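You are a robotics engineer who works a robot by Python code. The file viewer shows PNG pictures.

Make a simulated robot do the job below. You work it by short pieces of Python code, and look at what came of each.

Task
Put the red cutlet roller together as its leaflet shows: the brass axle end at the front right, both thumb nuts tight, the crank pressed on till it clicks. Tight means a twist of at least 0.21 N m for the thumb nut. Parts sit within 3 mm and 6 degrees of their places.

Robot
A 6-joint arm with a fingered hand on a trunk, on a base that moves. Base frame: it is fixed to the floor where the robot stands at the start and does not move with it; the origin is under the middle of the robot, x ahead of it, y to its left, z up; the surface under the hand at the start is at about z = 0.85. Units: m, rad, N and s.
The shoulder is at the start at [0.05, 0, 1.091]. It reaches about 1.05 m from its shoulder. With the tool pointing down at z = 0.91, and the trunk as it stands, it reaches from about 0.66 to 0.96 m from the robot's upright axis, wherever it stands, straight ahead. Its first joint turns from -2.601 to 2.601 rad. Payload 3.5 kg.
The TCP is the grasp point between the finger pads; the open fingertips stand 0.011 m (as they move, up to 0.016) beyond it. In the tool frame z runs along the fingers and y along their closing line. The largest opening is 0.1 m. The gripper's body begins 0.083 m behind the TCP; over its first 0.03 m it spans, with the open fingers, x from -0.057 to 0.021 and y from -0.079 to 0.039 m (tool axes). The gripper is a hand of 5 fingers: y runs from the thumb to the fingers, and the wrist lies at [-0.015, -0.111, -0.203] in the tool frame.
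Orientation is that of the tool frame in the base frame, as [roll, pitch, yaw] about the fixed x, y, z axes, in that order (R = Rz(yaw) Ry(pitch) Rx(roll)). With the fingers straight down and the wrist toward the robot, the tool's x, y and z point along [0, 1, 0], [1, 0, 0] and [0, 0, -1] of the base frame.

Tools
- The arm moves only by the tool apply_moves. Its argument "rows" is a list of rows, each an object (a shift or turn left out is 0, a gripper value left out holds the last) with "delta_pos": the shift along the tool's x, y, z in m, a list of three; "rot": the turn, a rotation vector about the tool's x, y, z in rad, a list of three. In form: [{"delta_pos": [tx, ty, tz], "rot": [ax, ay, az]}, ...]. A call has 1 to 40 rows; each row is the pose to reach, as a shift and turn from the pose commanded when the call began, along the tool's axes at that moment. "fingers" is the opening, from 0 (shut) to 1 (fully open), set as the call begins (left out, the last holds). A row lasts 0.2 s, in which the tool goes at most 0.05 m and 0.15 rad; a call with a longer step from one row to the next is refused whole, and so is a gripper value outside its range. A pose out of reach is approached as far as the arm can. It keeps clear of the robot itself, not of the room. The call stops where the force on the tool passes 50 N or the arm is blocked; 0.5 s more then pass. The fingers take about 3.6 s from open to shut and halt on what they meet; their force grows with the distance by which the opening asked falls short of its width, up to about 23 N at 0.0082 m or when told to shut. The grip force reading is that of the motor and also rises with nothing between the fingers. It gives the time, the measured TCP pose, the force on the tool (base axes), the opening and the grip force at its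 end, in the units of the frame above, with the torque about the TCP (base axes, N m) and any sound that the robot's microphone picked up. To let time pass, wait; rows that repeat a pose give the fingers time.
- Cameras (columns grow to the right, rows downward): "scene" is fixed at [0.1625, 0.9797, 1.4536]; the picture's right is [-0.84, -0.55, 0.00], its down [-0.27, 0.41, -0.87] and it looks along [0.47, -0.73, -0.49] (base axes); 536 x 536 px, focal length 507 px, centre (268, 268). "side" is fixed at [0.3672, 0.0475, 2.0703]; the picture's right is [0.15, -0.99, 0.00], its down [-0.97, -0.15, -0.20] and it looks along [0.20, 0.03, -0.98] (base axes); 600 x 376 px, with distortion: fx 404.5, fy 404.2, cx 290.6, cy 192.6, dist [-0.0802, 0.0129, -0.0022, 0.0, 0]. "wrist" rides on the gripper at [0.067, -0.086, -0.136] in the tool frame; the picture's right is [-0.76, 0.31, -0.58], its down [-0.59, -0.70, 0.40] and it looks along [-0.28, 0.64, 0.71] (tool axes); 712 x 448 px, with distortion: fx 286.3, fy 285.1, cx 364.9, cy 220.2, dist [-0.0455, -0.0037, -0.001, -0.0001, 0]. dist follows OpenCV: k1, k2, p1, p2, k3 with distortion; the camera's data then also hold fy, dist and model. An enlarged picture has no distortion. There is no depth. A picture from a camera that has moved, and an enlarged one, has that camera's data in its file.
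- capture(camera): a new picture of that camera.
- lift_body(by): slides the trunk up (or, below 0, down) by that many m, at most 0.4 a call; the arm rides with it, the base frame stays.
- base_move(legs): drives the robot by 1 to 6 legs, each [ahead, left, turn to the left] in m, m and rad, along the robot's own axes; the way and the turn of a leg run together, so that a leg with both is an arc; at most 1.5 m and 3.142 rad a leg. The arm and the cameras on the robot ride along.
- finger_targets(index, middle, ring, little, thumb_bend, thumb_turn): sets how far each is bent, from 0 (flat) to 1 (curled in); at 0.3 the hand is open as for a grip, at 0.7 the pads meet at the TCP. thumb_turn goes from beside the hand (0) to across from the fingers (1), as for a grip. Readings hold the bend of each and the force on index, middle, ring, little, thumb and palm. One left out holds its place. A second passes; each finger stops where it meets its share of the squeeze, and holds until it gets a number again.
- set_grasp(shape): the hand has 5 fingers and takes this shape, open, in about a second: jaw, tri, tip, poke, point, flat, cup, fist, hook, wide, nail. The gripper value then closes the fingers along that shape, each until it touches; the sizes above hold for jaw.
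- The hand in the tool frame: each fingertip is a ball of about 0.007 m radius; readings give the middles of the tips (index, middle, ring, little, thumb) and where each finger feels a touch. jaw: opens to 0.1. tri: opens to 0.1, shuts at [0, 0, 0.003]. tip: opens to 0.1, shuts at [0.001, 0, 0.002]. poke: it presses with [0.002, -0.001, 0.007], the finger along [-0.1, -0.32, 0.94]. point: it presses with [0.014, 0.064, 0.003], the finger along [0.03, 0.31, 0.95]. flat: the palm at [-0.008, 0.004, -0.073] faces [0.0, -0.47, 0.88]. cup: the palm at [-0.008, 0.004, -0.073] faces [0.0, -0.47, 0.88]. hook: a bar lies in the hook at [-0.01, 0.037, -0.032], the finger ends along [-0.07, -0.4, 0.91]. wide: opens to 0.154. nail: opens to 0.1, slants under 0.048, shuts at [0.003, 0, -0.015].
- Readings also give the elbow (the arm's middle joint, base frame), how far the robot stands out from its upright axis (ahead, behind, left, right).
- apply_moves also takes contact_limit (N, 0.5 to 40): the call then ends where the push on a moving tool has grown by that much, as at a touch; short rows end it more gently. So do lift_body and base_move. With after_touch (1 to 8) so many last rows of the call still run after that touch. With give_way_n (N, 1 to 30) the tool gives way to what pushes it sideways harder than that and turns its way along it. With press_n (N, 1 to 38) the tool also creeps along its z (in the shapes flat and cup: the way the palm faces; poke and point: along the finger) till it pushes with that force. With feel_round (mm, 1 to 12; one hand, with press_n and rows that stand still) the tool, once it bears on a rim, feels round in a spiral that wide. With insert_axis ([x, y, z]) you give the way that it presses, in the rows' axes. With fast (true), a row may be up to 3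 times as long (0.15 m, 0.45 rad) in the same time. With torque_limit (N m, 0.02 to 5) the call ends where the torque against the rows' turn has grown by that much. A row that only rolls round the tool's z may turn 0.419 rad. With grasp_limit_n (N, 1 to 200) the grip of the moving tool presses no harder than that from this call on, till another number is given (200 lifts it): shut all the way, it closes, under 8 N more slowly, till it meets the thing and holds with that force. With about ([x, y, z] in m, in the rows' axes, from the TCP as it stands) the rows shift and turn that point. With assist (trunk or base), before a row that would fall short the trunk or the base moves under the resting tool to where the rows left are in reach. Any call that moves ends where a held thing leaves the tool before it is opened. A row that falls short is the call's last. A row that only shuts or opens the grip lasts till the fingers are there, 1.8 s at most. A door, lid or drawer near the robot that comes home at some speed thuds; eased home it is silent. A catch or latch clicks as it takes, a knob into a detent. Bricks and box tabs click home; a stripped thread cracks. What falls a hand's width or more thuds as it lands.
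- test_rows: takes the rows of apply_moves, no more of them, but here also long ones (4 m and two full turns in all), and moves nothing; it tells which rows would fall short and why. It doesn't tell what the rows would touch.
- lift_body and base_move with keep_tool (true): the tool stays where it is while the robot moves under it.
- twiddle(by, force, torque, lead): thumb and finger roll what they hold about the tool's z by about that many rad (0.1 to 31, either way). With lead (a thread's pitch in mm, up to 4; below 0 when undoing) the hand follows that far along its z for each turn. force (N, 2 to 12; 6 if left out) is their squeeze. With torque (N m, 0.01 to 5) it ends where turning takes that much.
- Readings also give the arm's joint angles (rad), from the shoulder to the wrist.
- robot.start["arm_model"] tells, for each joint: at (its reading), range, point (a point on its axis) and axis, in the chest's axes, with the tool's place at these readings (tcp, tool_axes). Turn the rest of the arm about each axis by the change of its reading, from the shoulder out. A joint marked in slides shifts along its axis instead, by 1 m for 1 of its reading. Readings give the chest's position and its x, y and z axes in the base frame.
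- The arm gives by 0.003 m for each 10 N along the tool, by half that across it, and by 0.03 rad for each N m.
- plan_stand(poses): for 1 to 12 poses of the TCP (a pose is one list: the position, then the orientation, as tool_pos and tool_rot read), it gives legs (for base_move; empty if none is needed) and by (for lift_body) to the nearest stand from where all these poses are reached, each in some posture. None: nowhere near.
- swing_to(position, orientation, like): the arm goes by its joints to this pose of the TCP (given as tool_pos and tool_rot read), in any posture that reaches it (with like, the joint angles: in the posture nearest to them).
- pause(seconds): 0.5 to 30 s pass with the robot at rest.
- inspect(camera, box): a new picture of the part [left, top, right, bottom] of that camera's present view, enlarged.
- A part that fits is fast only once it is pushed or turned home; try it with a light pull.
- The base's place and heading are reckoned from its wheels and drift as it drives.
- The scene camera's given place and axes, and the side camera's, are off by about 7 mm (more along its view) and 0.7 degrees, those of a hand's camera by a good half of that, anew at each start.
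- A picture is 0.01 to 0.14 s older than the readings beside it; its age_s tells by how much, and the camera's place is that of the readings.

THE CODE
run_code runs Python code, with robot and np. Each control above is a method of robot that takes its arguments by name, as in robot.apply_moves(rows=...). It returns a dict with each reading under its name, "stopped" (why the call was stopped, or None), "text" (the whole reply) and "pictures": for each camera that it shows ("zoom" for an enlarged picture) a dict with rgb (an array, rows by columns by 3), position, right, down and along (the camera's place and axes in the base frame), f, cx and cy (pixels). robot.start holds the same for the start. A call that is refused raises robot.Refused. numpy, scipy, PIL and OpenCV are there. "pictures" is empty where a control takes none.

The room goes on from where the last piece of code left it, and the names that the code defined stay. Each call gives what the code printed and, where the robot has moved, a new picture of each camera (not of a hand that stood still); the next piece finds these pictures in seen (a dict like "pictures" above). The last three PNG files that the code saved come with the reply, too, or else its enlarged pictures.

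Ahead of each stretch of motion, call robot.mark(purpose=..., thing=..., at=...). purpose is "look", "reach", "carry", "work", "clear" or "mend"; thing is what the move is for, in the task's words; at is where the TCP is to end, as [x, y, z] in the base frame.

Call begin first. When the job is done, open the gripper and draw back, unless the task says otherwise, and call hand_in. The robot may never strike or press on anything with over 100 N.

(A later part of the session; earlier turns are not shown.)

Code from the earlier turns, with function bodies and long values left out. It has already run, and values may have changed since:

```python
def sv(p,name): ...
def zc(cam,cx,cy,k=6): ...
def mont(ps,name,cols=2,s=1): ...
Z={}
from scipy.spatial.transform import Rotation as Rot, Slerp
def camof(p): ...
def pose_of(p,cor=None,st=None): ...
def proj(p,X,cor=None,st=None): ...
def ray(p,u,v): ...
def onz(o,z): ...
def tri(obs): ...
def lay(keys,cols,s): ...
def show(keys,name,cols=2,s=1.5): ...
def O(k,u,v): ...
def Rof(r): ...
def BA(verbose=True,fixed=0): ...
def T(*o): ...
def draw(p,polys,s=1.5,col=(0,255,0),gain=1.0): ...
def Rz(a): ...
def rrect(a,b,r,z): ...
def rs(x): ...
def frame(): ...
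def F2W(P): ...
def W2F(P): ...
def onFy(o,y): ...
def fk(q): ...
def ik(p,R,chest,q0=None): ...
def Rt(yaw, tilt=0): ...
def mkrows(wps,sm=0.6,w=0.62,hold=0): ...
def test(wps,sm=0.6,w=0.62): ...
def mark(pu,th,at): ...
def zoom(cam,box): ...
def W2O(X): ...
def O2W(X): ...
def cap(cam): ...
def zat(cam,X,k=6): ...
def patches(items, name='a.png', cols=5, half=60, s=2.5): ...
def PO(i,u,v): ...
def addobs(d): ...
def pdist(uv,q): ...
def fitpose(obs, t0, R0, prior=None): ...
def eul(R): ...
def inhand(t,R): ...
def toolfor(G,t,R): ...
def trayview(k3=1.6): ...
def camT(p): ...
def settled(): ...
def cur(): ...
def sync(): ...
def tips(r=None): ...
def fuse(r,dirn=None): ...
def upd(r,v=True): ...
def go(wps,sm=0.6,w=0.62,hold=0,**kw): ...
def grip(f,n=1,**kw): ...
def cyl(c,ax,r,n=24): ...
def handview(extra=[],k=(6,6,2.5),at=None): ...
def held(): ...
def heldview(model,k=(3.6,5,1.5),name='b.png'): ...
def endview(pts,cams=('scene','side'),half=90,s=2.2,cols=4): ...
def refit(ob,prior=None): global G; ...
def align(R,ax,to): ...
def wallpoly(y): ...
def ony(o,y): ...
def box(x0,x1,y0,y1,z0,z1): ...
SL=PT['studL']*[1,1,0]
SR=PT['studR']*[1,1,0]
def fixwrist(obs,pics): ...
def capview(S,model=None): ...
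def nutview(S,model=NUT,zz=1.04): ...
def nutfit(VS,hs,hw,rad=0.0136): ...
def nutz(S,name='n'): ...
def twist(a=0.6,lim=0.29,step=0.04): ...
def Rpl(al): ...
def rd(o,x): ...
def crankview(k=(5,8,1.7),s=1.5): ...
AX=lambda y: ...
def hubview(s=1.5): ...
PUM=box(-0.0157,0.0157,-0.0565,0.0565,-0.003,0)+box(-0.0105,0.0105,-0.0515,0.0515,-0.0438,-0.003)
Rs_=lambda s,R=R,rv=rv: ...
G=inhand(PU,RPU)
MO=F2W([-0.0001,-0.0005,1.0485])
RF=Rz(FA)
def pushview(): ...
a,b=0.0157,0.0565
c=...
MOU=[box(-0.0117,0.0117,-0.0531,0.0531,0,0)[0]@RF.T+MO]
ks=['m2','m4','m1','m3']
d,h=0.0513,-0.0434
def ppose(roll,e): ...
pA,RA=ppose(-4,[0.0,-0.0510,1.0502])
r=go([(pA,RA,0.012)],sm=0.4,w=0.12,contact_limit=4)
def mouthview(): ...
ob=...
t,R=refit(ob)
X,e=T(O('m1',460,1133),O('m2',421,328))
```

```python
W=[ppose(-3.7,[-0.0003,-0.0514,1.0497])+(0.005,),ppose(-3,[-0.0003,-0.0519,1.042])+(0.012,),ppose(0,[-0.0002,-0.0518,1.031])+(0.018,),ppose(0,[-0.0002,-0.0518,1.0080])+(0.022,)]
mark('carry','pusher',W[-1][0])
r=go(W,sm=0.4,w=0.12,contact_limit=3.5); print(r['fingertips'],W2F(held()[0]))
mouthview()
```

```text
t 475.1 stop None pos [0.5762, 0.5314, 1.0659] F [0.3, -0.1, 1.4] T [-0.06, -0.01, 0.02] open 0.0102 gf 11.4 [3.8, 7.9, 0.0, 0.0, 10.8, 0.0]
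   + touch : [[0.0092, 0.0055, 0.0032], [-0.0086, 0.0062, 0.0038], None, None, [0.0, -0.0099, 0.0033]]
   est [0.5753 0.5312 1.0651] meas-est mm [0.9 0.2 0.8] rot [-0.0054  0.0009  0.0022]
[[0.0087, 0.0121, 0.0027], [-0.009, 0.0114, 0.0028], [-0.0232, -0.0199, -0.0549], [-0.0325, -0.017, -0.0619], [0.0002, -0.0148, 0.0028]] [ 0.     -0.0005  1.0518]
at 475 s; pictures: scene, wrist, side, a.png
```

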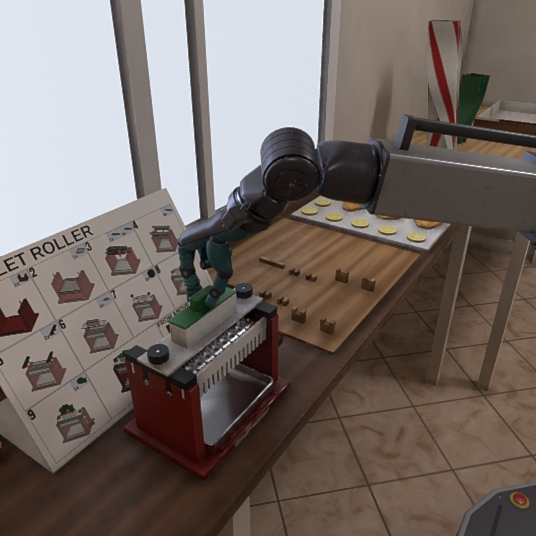

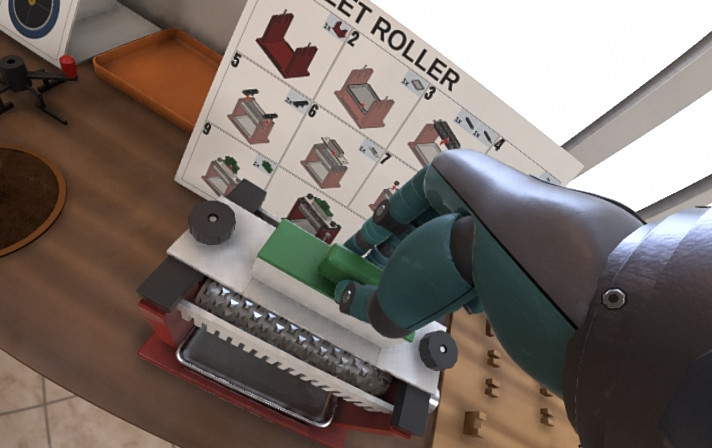

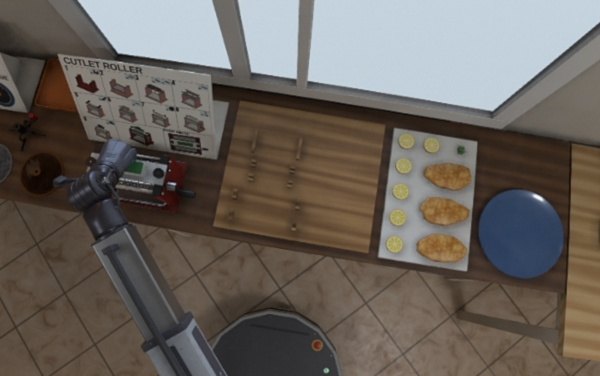

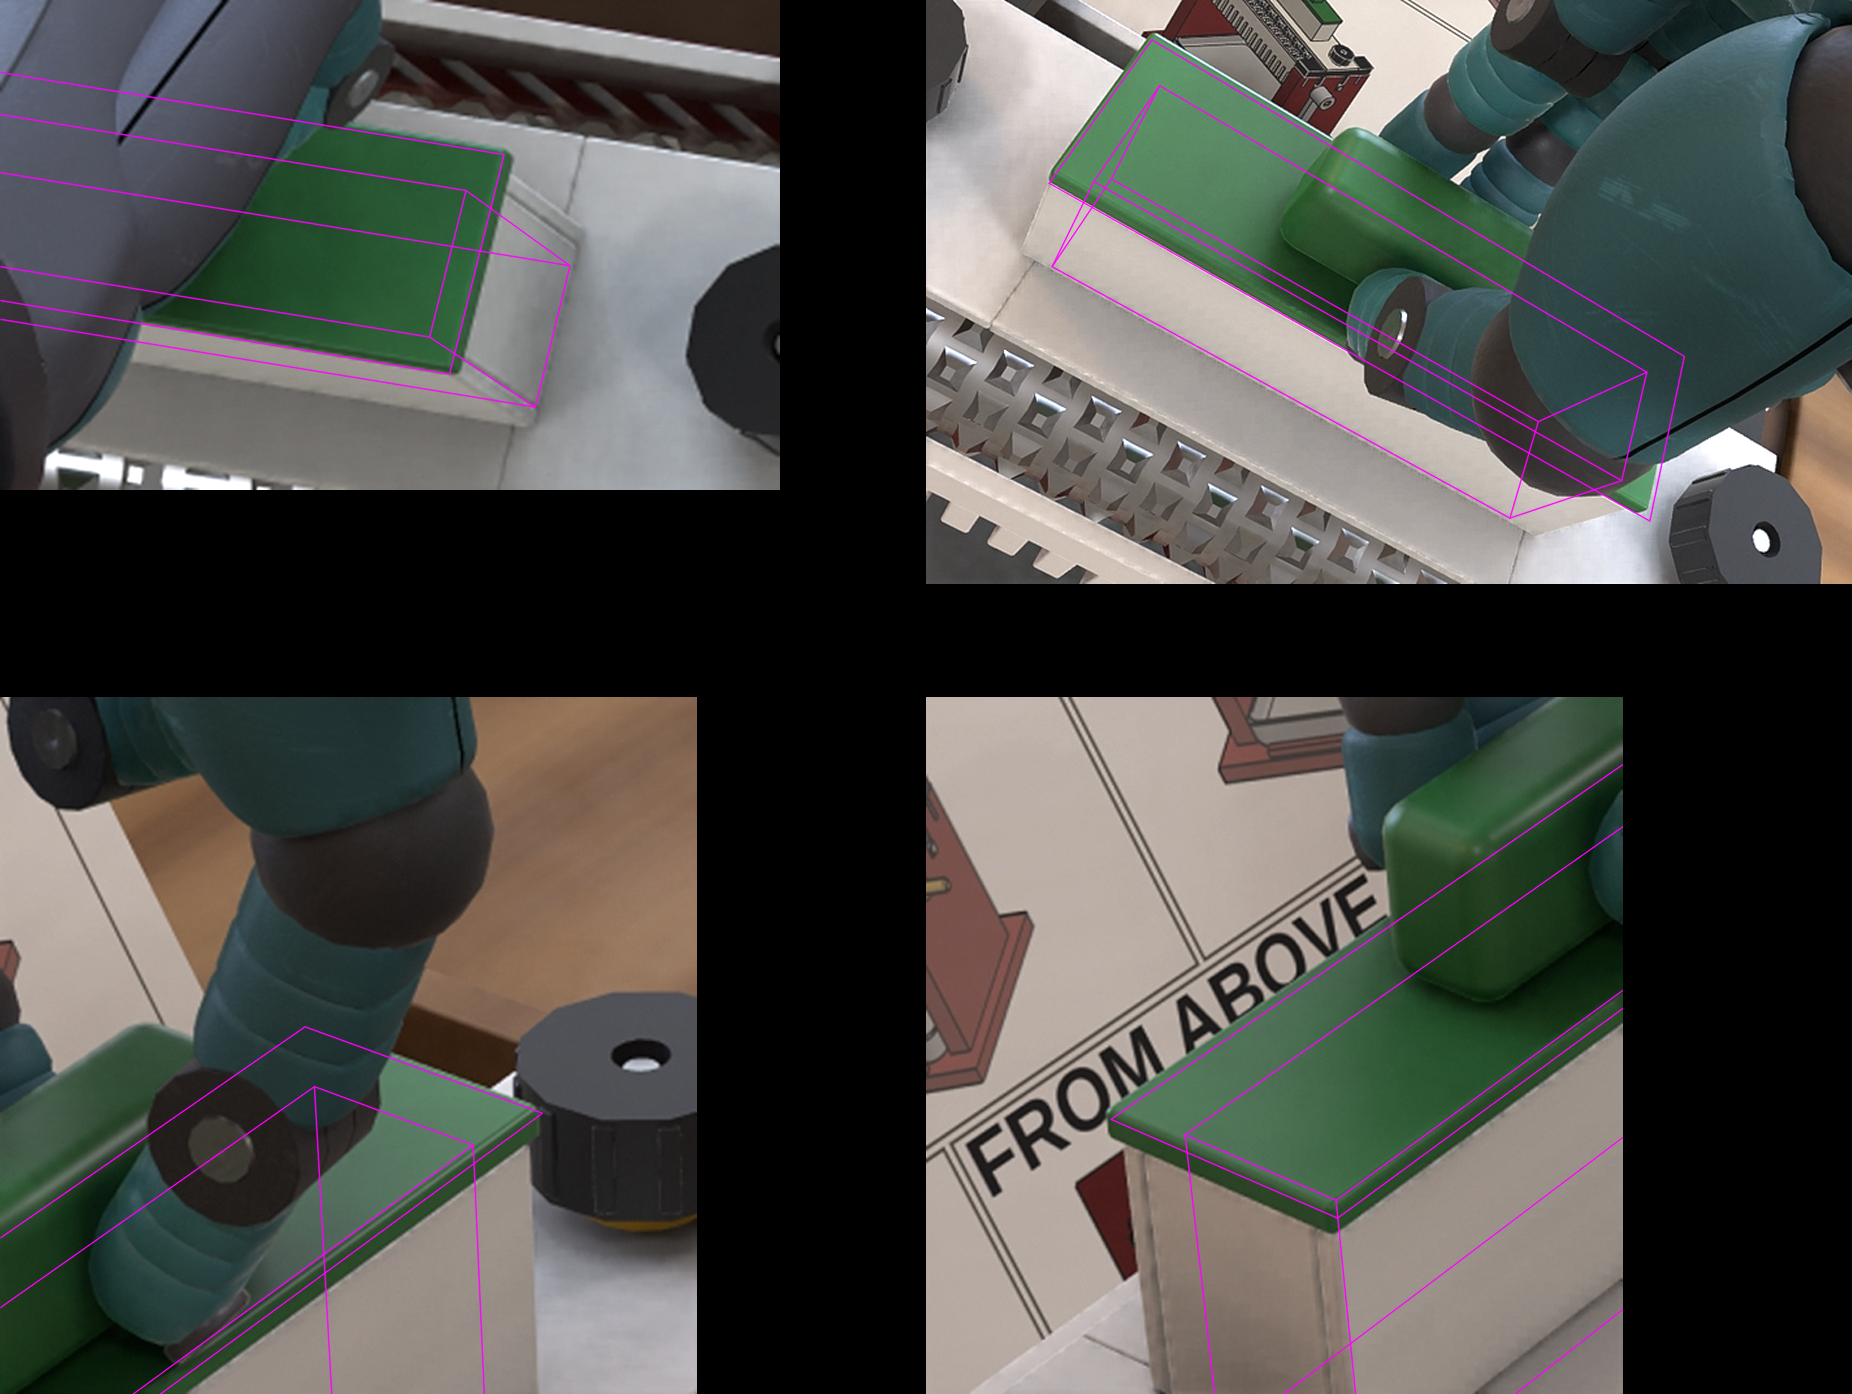

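```python
p,R=cur(); tg=np.array([0.50,0.36,1.16]); mark('clear','pusher',tg)
r=grip(0.34,grasp_limit_n=200)
if r['grasp_force']<1:
    r=go([(p+[0,0,0.035],None,0.07),(p+[-0.015,-0.035,0.075],None,0.14),(tg,Rt(5,0),0.18)],fingers=1.0)
    c0=F2W([0,-0.01,0.96])
    Z['f1']=zat('scene',c0,2.6); Z['f2']=zat('side',c0+[0,-0.015,0],4.4); Z['f3']=zat('wrist',c0,1.9)
    mont([draw(Z['f1'],[],1.8,gain=1.6)],'a.png',1); mont([draw(Z['f2'],[],2,gain=1.5)],'b.png',1); mont([draw(Z['f3'],[],2,gain=1.4)],'c.png',1)
```

```text
t 476.8 stop None pos [0.5765, 0.5322, 1.0646] F [0.0, 0.2, -0.4] T [0.0, 0.01, -0.01] open 0.0359 gf 0.0 [0.1, 0.0, 0.0, 0.0, 0.0, 0.0]
   + mean force : [0.05, -0.12, 1.0]
   est [0.5755 0.5314 1.065 ] meas-est mm [ 1.   0.8 -0.4] rot [-0.0026  0.0007  0.0018]
t 480.6 stop None pos [0.5008, 0.3596, 1.1613] F [0.0, -0.1, -0.1] T [-0.02, 0.01, 0.03] open 0.0995 gf 0.0 [0.0, 0.1, 0.1, 0.0, 0.0, 0.1]
   est [0.5001 0.3599 1.1603] meas-est mm [ 0.7 -0.3  1. ] rot [-0.0006 -0.      0.0041]
at 481 s; pictures: scene, wrist, side, a.png, b.png, c.png
```

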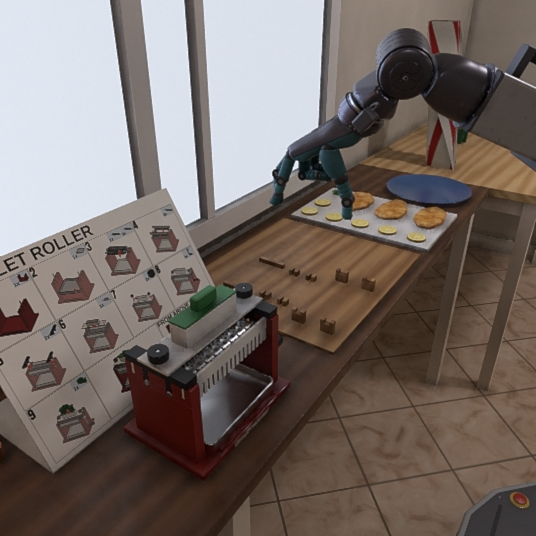

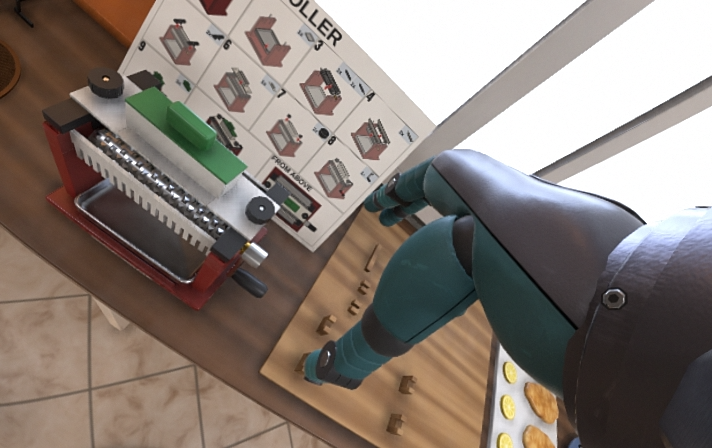

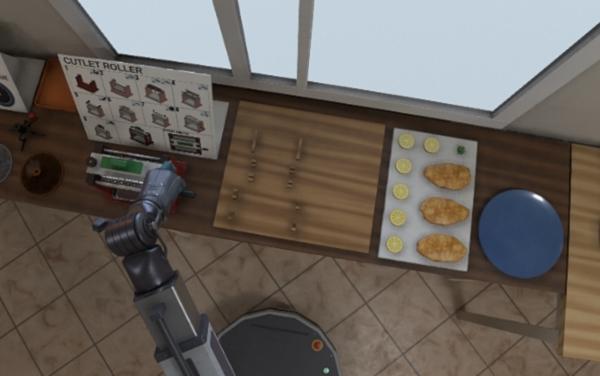

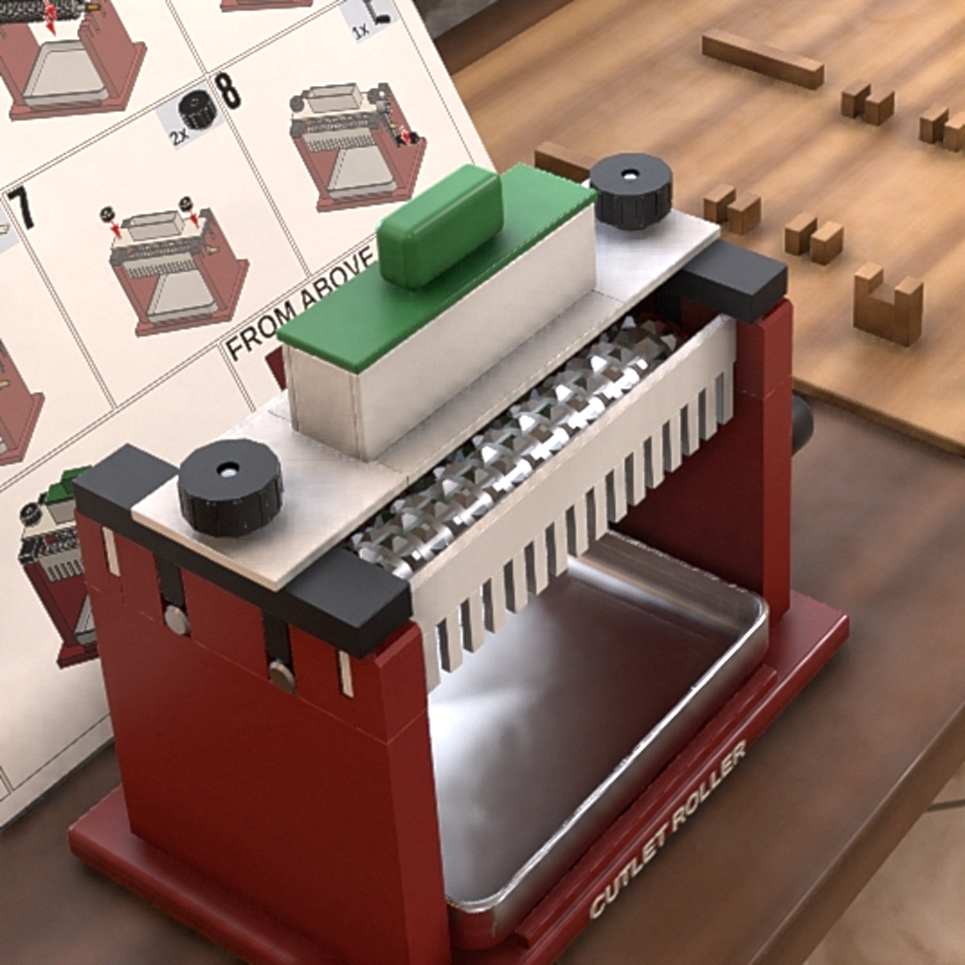

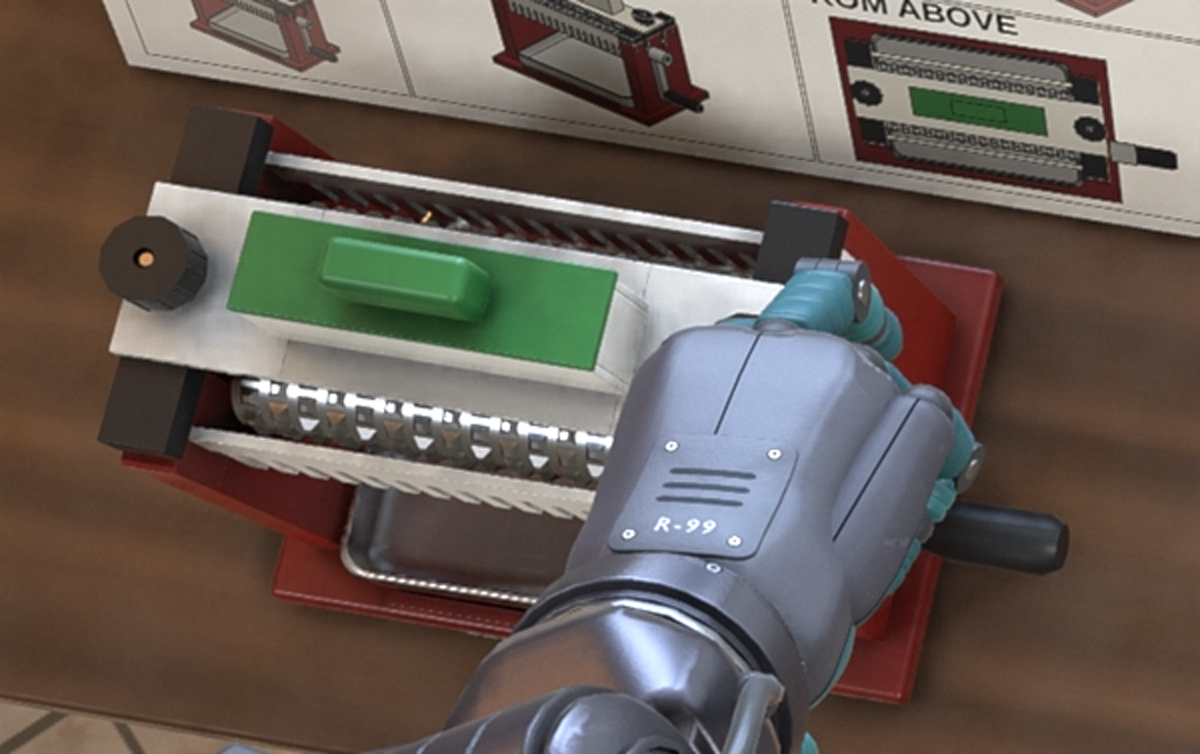

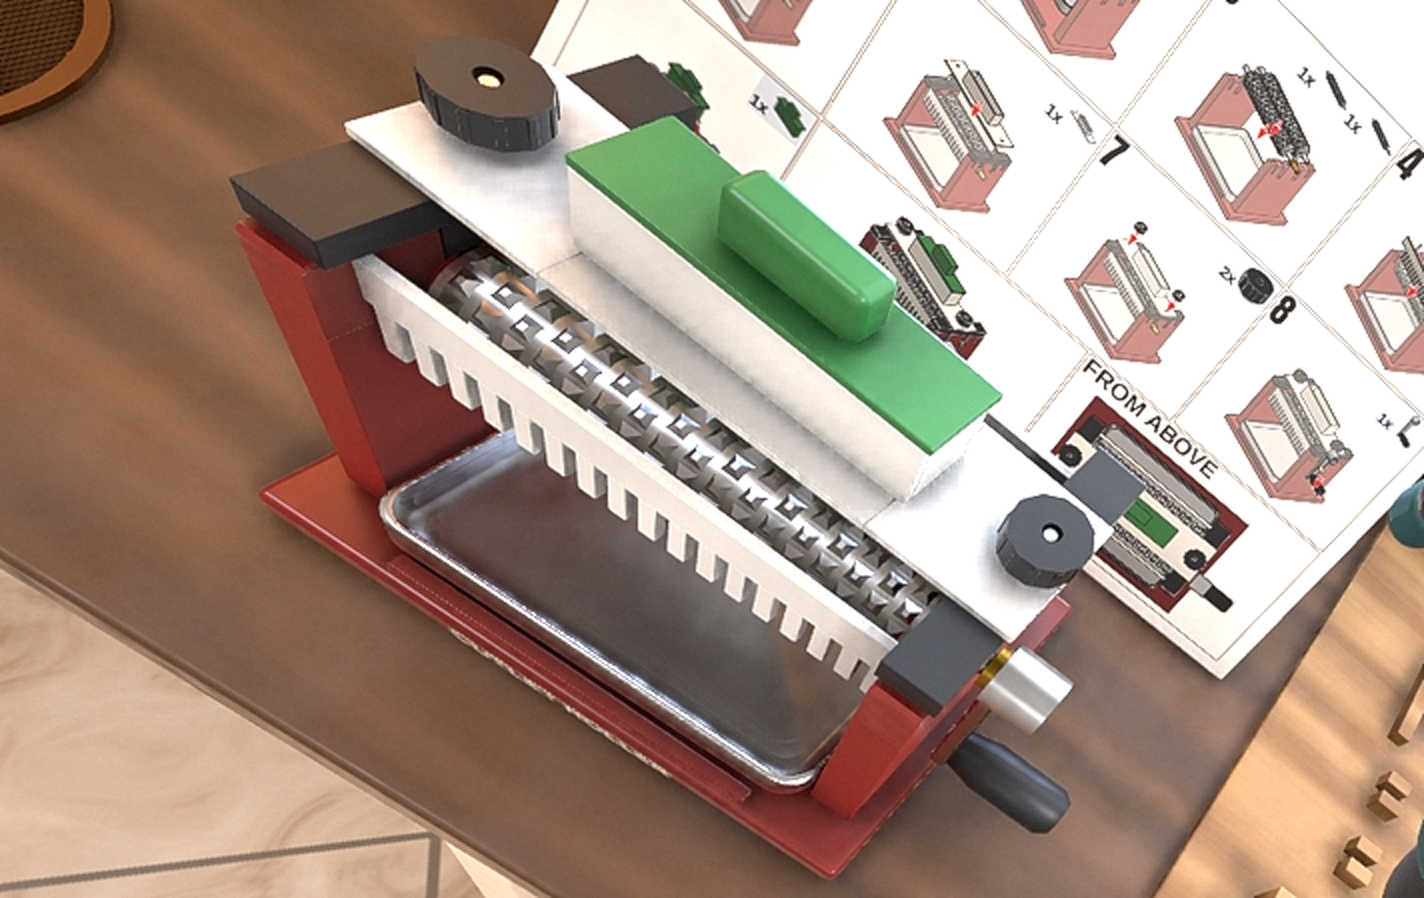

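```python
nutz(SR); nutz(SL,'nl')
s0=robot.start['pictures']; n1=cap('scene'); n2=cap('side')
mont([draw(x,[],1.45,gain=1.4) for x in (s0['scene'],n1,s0['side'],n2)],'a.png',2)
```

```text
nut top z 1.03495 side err mm 0.02 px 537
nut top z 1.0357 side err mm 0.1 px 862
at 481 s; pictures: a.png
```

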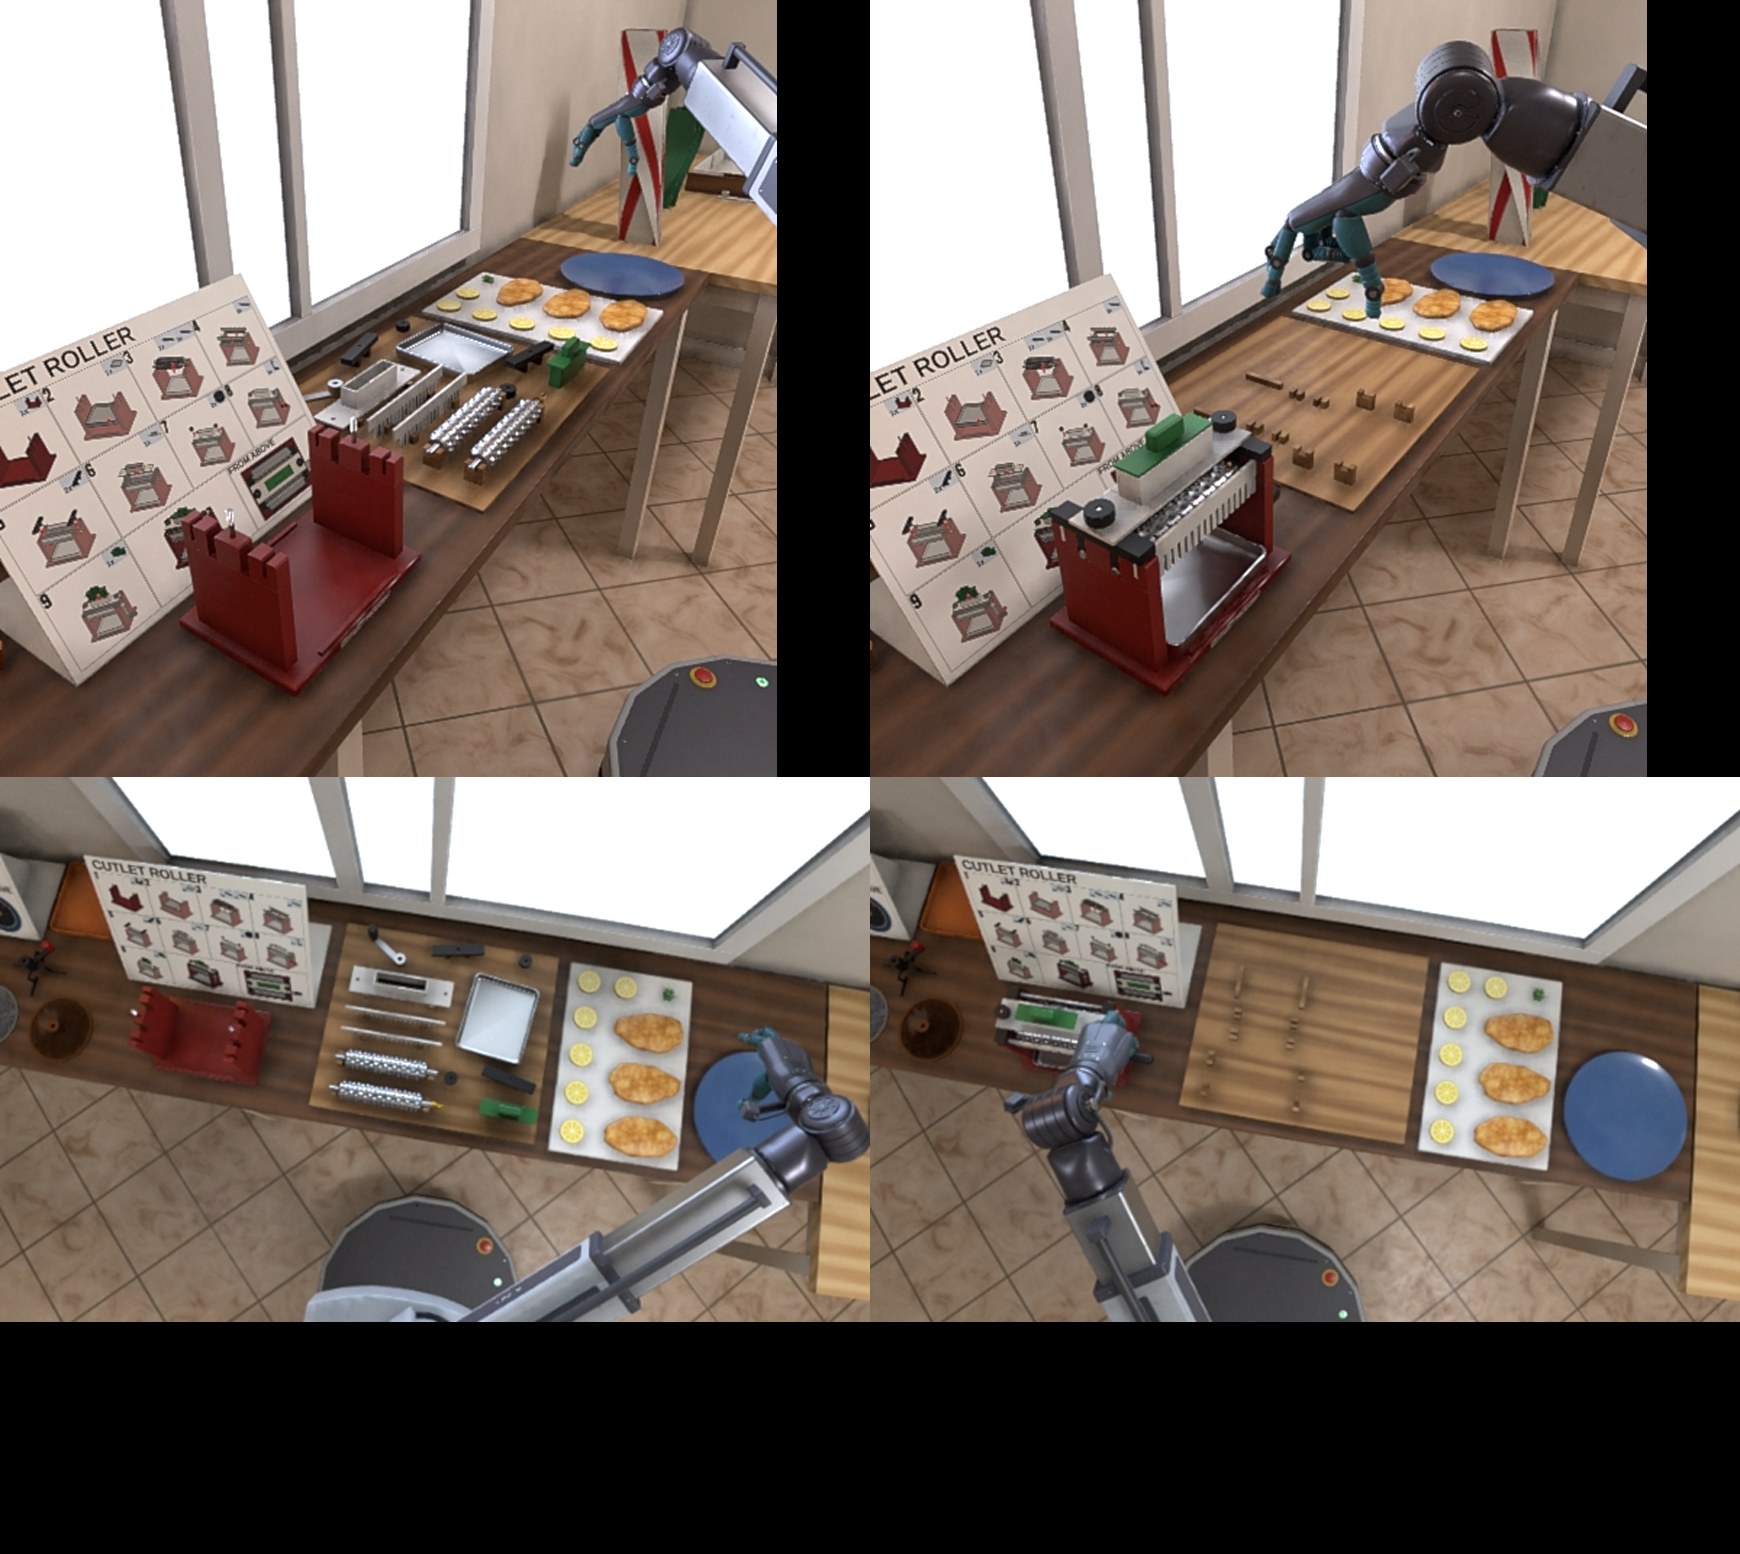

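Request:
hand_in()

```text
Handed in.
```

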